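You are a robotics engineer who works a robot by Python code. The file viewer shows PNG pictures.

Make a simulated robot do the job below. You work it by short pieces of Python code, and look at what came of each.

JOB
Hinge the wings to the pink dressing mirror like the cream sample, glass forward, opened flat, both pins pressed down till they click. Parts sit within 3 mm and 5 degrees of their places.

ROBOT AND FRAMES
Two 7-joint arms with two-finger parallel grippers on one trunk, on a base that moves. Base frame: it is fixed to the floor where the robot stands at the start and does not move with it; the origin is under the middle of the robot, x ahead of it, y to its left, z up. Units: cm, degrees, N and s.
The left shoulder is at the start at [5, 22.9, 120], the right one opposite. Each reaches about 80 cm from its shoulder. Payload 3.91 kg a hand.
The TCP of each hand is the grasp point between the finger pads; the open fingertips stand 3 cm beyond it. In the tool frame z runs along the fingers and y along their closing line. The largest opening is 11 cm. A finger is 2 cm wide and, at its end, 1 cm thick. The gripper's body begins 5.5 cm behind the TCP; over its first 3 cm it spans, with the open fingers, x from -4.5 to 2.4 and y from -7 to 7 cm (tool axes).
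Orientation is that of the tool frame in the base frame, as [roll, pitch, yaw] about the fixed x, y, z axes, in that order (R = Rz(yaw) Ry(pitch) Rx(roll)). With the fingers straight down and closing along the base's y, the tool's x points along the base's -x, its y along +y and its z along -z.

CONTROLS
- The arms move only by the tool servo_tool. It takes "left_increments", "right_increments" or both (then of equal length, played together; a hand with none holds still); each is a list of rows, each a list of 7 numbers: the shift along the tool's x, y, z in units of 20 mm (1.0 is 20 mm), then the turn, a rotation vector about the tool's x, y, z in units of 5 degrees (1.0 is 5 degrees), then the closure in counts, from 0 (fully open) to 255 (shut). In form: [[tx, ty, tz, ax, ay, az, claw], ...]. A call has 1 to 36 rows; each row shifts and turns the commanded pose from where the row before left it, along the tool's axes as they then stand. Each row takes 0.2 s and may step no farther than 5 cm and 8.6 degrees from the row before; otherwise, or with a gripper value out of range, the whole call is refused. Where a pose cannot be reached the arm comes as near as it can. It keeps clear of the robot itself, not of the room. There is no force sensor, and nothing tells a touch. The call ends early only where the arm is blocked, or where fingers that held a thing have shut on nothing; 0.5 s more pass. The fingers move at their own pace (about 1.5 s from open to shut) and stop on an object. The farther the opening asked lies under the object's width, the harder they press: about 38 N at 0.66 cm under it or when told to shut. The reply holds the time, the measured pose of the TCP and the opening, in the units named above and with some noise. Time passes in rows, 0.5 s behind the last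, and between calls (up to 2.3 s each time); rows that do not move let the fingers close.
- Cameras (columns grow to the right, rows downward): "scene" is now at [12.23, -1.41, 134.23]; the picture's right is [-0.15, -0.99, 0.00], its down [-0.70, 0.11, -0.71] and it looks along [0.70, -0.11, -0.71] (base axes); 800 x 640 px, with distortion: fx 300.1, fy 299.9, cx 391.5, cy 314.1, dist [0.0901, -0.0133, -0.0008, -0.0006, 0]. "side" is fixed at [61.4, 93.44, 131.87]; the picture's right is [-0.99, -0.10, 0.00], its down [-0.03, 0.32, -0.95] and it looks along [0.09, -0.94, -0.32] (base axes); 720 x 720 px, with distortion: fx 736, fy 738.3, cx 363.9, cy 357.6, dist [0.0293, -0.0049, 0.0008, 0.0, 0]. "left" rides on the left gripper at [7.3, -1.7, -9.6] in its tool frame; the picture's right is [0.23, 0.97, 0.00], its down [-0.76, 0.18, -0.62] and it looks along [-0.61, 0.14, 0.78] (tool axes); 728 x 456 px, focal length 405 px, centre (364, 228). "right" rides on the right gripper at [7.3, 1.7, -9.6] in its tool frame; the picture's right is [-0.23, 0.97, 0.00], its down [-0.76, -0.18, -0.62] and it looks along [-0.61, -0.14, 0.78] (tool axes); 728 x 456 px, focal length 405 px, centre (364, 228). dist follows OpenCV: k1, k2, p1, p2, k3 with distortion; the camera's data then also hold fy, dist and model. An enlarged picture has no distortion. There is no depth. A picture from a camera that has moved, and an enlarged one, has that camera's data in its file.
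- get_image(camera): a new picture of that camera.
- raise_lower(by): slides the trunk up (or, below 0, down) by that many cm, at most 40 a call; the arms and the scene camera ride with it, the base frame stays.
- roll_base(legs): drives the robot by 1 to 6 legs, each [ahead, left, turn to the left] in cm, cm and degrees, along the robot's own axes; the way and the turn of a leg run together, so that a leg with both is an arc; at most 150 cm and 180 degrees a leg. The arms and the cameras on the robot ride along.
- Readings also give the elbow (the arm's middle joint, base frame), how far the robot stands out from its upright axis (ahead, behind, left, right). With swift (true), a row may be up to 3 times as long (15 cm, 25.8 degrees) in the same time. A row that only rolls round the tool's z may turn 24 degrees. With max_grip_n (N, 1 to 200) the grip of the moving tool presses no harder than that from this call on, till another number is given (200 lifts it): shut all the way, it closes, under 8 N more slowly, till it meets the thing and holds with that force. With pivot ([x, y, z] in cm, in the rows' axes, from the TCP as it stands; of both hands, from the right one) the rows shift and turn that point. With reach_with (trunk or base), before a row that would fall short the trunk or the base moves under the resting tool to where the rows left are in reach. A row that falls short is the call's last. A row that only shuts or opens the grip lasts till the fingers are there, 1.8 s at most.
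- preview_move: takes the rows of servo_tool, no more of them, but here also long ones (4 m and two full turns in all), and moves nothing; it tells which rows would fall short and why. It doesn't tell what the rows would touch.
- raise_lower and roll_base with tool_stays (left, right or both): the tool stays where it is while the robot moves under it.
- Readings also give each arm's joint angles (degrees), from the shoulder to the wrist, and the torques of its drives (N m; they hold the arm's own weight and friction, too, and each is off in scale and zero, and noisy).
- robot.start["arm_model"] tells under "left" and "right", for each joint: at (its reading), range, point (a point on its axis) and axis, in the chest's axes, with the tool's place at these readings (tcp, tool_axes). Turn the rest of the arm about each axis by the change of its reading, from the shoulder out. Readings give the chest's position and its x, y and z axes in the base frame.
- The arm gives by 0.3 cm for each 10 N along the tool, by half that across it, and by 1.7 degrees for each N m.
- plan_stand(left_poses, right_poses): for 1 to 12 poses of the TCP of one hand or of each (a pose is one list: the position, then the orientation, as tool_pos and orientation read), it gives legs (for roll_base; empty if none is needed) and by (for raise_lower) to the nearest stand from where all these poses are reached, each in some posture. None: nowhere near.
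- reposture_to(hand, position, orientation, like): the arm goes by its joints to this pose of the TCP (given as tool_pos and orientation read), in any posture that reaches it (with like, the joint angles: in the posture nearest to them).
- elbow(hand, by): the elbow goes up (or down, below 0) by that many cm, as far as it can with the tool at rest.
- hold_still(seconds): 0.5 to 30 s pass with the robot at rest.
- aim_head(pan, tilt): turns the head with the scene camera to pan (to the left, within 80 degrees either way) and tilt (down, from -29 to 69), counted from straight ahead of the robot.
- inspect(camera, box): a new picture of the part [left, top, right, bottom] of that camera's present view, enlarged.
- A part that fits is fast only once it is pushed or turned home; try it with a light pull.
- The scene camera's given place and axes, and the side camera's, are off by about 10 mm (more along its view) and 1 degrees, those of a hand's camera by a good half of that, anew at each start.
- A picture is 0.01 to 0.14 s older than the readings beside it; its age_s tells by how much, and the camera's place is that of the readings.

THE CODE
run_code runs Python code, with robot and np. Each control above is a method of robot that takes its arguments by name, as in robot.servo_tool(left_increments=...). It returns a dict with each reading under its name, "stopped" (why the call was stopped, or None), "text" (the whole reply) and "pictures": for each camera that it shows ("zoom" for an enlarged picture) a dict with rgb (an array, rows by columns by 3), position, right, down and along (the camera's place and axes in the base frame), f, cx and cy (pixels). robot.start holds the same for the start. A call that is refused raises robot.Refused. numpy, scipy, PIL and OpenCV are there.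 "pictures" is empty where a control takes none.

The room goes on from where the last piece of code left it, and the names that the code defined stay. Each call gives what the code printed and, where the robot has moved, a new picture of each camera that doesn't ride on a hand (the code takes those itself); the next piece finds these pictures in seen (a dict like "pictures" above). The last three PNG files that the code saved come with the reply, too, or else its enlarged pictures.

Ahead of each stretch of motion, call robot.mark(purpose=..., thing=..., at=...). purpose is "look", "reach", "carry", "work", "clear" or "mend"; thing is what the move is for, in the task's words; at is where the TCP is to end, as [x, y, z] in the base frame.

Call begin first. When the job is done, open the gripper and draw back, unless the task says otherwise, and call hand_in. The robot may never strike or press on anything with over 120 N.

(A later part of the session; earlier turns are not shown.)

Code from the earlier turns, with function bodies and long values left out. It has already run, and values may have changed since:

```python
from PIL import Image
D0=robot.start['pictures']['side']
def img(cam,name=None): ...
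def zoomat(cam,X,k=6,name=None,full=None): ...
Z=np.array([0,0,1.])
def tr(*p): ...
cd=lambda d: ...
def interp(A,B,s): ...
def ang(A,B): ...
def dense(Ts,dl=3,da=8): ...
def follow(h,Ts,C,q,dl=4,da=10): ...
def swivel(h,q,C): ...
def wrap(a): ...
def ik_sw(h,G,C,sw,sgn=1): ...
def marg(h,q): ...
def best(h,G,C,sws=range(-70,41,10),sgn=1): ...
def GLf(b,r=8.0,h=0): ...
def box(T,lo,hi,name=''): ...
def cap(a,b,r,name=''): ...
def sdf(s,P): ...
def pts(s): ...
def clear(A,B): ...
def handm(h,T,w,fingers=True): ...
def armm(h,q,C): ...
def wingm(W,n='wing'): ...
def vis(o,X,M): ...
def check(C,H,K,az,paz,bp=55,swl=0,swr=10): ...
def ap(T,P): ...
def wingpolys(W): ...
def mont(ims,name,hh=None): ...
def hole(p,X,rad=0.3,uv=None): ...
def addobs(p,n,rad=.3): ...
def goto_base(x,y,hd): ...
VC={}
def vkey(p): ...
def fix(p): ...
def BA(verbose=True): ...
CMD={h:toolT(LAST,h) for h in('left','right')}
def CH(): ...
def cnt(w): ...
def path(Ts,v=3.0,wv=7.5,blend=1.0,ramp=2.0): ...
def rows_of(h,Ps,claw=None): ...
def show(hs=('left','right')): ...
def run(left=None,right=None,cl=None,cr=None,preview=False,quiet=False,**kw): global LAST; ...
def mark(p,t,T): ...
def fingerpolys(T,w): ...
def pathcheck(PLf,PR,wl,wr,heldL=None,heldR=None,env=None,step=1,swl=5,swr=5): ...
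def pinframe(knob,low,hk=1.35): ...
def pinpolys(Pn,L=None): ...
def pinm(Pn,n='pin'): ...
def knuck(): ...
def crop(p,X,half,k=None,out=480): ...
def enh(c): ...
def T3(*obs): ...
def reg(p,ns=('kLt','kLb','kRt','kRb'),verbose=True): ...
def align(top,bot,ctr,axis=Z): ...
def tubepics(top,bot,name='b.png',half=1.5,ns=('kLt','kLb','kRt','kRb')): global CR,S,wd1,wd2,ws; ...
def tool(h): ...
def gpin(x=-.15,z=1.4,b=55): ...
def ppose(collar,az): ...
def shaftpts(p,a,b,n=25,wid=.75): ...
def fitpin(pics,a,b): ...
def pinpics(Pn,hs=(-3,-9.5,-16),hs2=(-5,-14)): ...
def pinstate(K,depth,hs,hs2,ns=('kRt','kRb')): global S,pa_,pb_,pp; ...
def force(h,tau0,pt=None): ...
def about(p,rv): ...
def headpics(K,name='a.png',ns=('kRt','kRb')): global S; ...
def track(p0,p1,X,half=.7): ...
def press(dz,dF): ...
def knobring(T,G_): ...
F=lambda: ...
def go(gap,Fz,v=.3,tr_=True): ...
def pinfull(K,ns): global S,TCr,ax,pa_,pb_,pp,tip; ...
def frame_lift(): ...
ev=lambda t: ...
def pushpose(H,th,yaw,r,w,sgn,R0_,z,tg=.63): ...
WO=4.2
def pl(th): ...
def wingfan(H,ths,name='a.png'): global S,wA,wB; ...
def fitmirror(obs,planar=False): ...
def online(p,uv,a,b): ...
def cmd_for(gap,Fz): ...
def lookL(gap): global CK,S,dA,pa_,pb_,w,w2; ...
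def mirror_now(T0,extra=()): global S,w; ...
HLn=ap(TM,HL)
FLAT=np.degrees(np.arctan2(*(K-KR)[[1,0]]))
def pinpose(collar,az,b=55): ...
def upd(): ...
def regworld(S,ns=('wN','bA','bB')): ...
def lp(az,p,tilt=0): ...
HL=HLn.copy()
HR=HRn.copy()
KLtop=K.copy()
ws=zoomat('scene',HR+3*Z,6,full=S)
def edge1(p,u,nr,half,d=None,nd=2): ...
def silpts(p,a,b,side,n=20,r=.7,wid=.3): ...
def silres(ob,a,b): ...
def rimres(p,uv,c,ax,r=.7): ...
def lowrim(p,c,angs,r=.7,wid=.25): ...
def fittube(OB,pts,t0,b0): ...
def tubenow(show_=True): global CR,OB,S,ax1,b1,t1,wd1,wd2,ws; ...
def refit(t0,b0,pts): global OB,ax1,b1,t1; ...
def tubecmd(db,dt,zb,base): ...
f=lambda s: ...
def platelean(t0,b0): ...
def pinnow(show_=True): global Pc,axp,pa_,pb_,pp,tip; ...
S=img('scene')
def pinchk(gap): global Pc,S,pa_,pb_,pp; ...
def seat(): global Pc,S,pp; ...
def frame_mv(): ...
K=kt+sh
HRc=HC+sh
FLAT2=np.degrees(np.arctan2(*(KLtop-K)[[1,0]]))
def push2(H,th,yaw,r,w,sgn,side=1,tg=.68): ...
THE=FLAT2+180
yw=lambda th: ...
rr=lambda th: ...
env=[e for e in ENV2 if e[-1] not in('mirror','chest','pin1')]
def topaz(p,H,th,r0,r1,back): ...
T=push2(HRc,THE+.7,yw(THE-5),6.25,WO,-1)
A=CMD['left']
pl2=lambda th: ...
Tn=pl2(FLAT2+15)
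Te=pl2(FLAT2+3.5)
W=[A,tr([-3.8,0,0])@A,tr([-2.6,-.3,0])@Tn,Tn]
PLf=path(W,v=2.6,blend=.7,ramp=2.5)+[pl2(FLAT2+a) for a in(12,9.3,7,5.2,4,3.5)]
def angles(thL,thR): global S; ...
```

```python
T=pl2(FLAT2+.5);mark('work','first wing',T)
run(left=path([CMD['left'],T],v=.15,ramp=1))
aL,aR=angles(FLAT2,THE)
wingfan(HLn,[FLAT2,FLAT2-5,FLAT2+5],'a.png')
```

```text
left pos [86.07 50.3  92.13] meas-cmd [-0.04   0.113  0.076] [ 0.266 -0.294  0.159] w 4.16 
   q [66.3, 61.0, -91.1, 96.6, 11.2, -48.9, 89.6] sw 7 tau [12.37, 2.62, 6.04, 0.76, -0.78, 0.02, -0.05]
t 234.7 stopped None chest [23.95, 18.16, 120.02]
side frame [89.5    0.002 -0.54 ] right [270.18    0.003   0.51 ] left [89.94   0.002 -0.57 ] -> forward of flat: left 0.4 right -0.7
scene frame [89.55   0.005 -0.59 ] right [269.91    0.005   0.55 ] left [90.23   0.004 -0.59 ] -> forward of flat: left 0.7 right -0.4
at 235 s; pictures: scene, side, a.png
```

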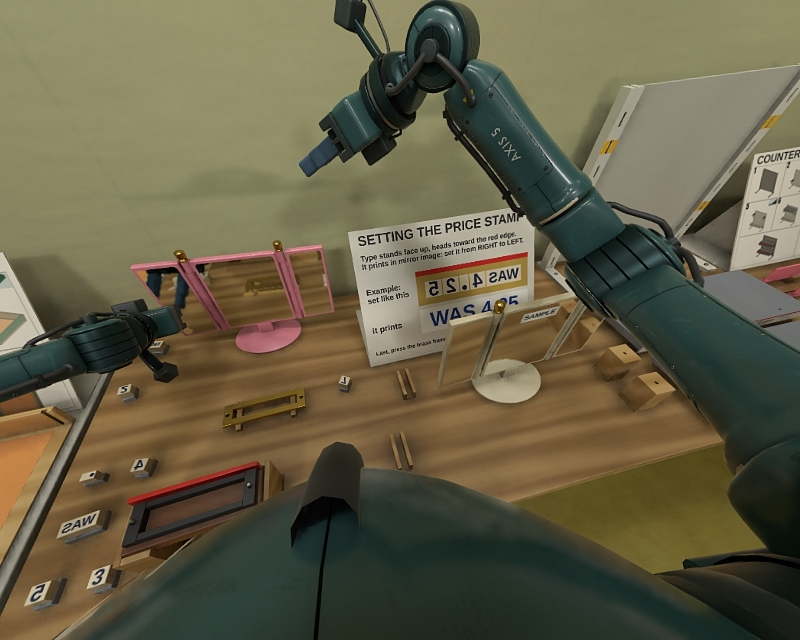

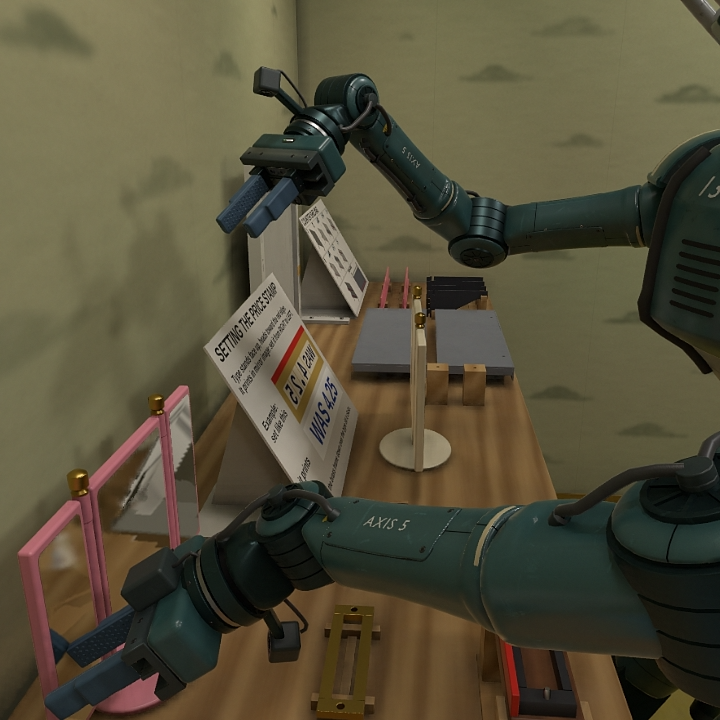

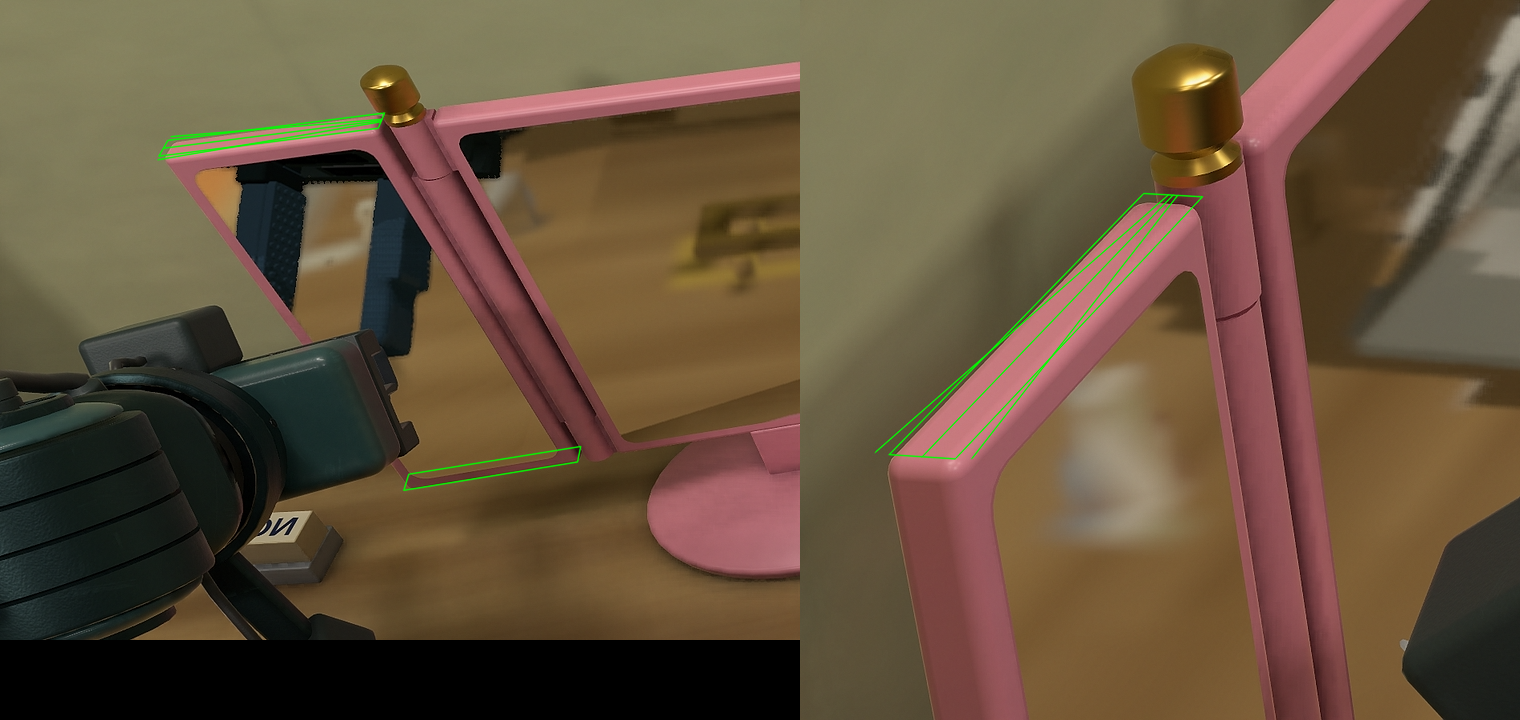

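```python
A=CMD['left'];B=tr(-4*ev(8))@A;C_=tr(-12*ev(8)+9*Z)@A
PLf=path([A,B,C_],v=2.2,ramp=2.5);res=pathcheck(PLf,[CMD['right']],WO,3.4,env=env,swl=7,swr=-41)
assert res[1][0]>3
mark('clear','first wing',C_)
run(left=PLf)
aL,aR=angles(FLAT2,THE)
ims=[enh(crop(zoomat(c,X,6,full=f_),X+.8*Z,1.9))['rgb'] for c,f_ in(('side',D0),('scene',S)) for X in(KLtop,K,np.array([63.9,-8.8,101.8]))]
Image.fromarray(np.vstack([np.hstack(ims[:3]),np.hstack(ims[3:])])).save('a.png')
mont([np.asarray(zoomat('scene',(HL+HR)/2+[0,1.5,0],3.4,full=S)['rgb']),np.asarray(zoomat('scene',[64.3,-17,93],3.6,full=S)['rgb'])],'b.png')
mont([np.asarray(D0['rgb']),np.asarray(img('side')['rgb'])],'c.png')
```

```text
10 1 [(28.7, 'left body', 'right tip', 8), (6.8, 'left cam', 'stamp', 6), (7.8, 'right upper', 'samplepin', 0)]
left pos [ 74.22  48.73 101.25] meas-cmd [-0.006  0.213  0.196] [ 0.266 -0.294  0.159] w 4.16 
   q [69.6, 78.6, -87.6, 130.5, 16.2, -66.0, 87.7] sw 4 tau [8.72, 2.1, 5.97, 1.07, -0.76, 0.09, -0.06]
t 237.1 stopped None chest [23.96, 18.19, 119.99]
side frame [89.5    0.002 -0.54 ] right [270.16    0.003   0.51 ] left [89.6    0.002 -0.57 ] -> forward of flat: left 0.1 right -0.7
scene frame [89.54   0.004 -0.59 ] right [270.06    0.004   0.54 ] left [90.04   0.004 -0.59 ] -> forward of flat: left 0.5 right -0.5
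at 237 s; pictures: scene, side, a.png, b.png, c.png
```

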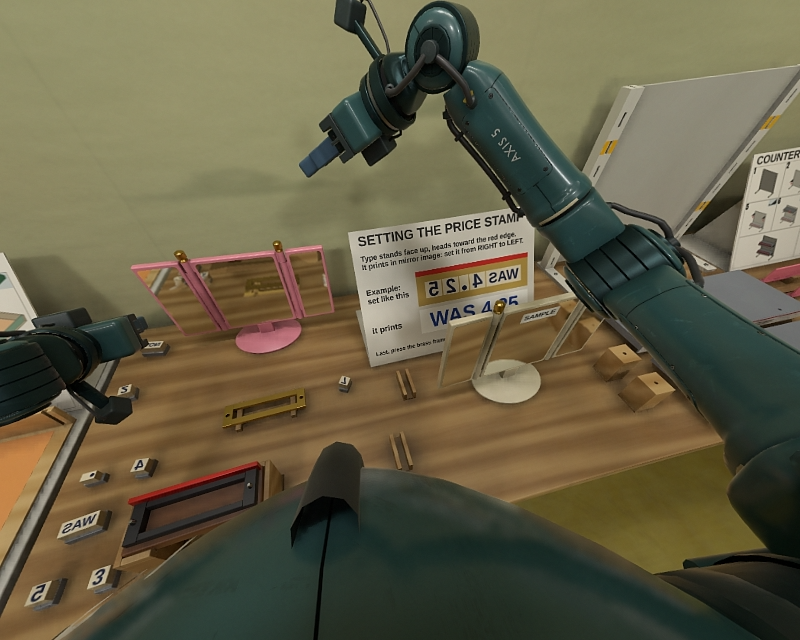

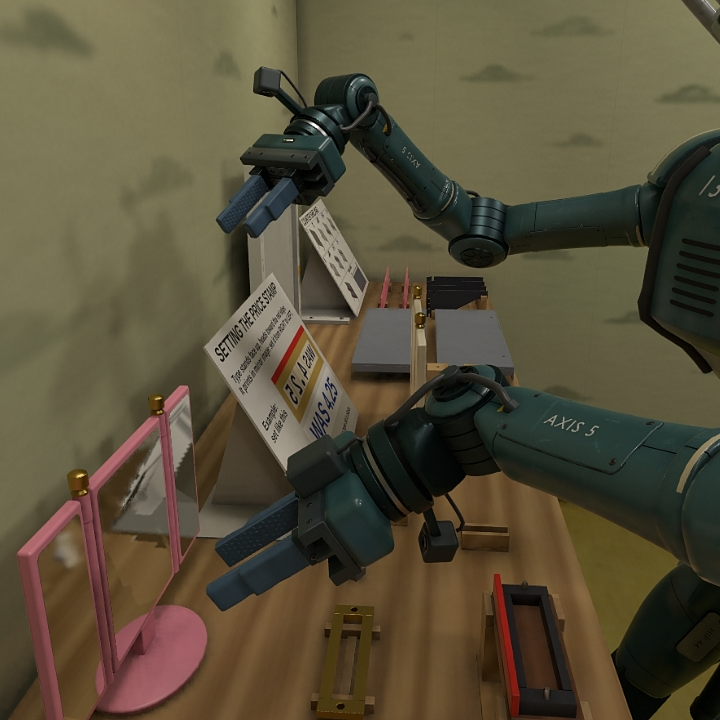

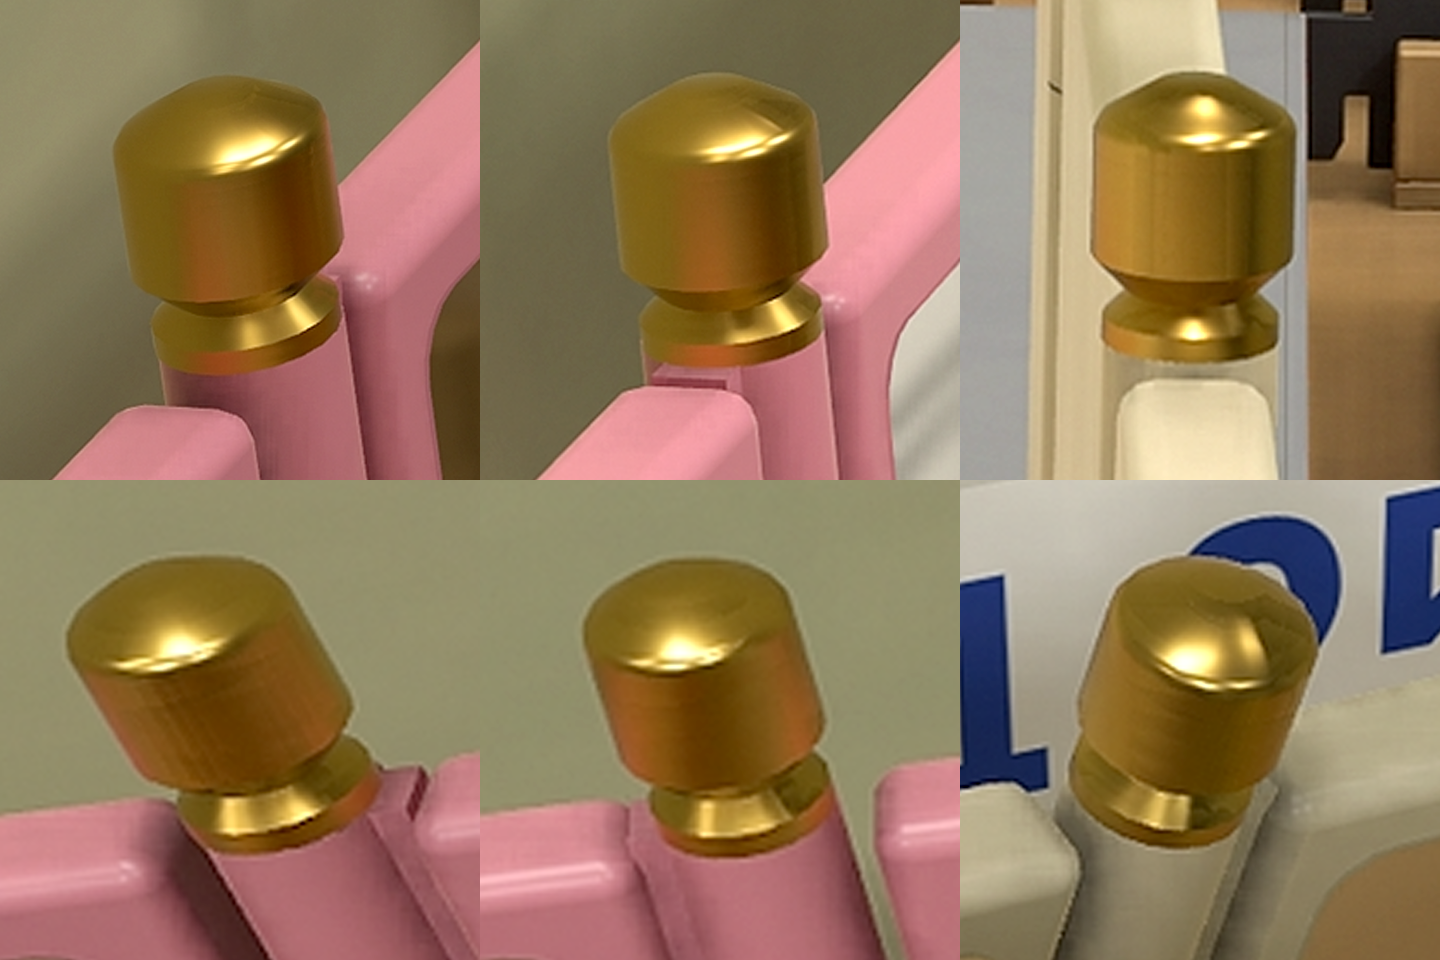

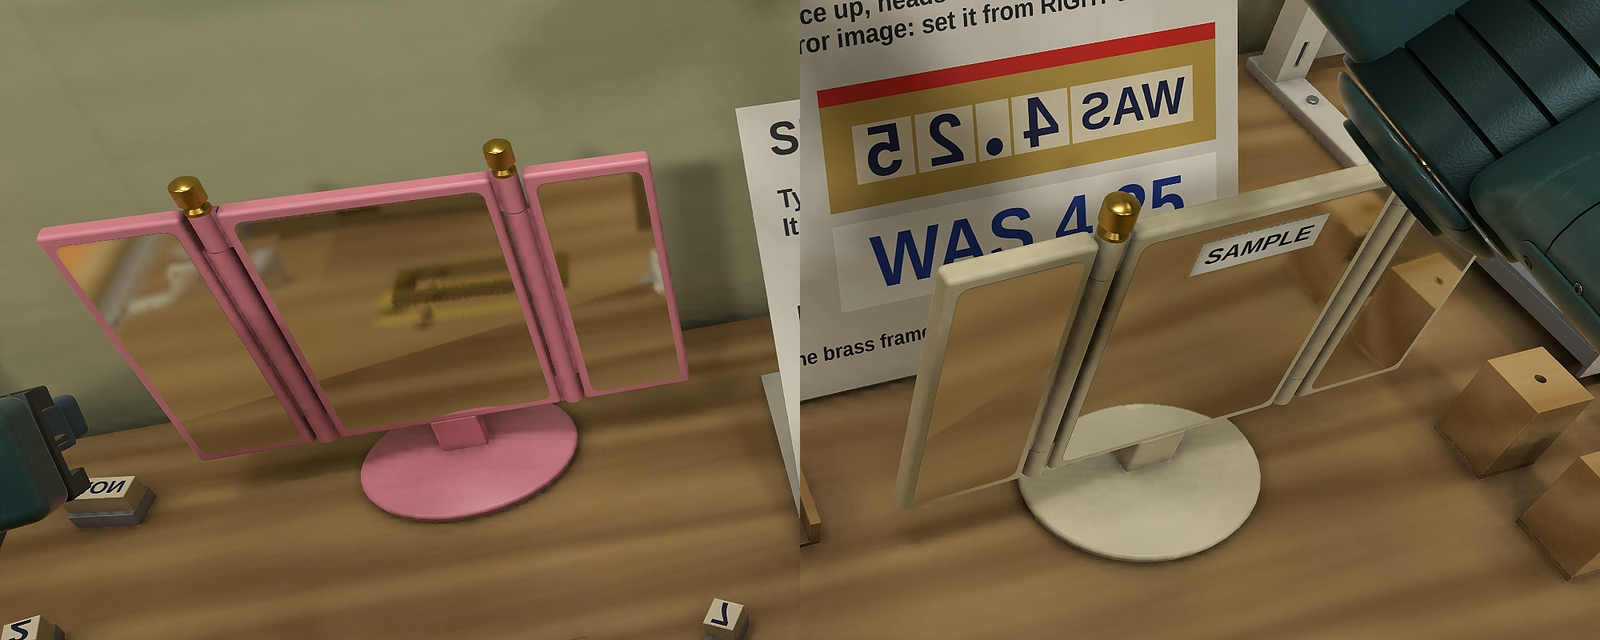

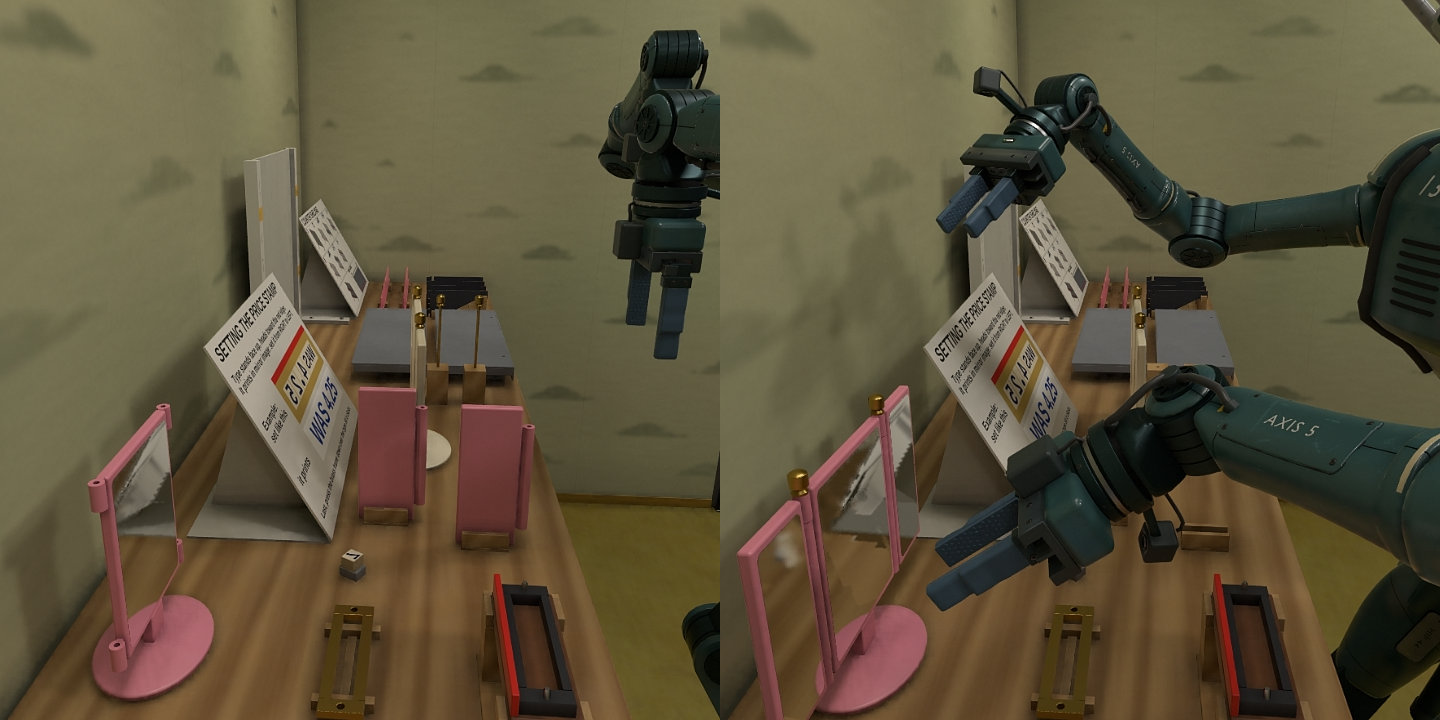

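Request:
hand_in()

```text
Handed in.
```

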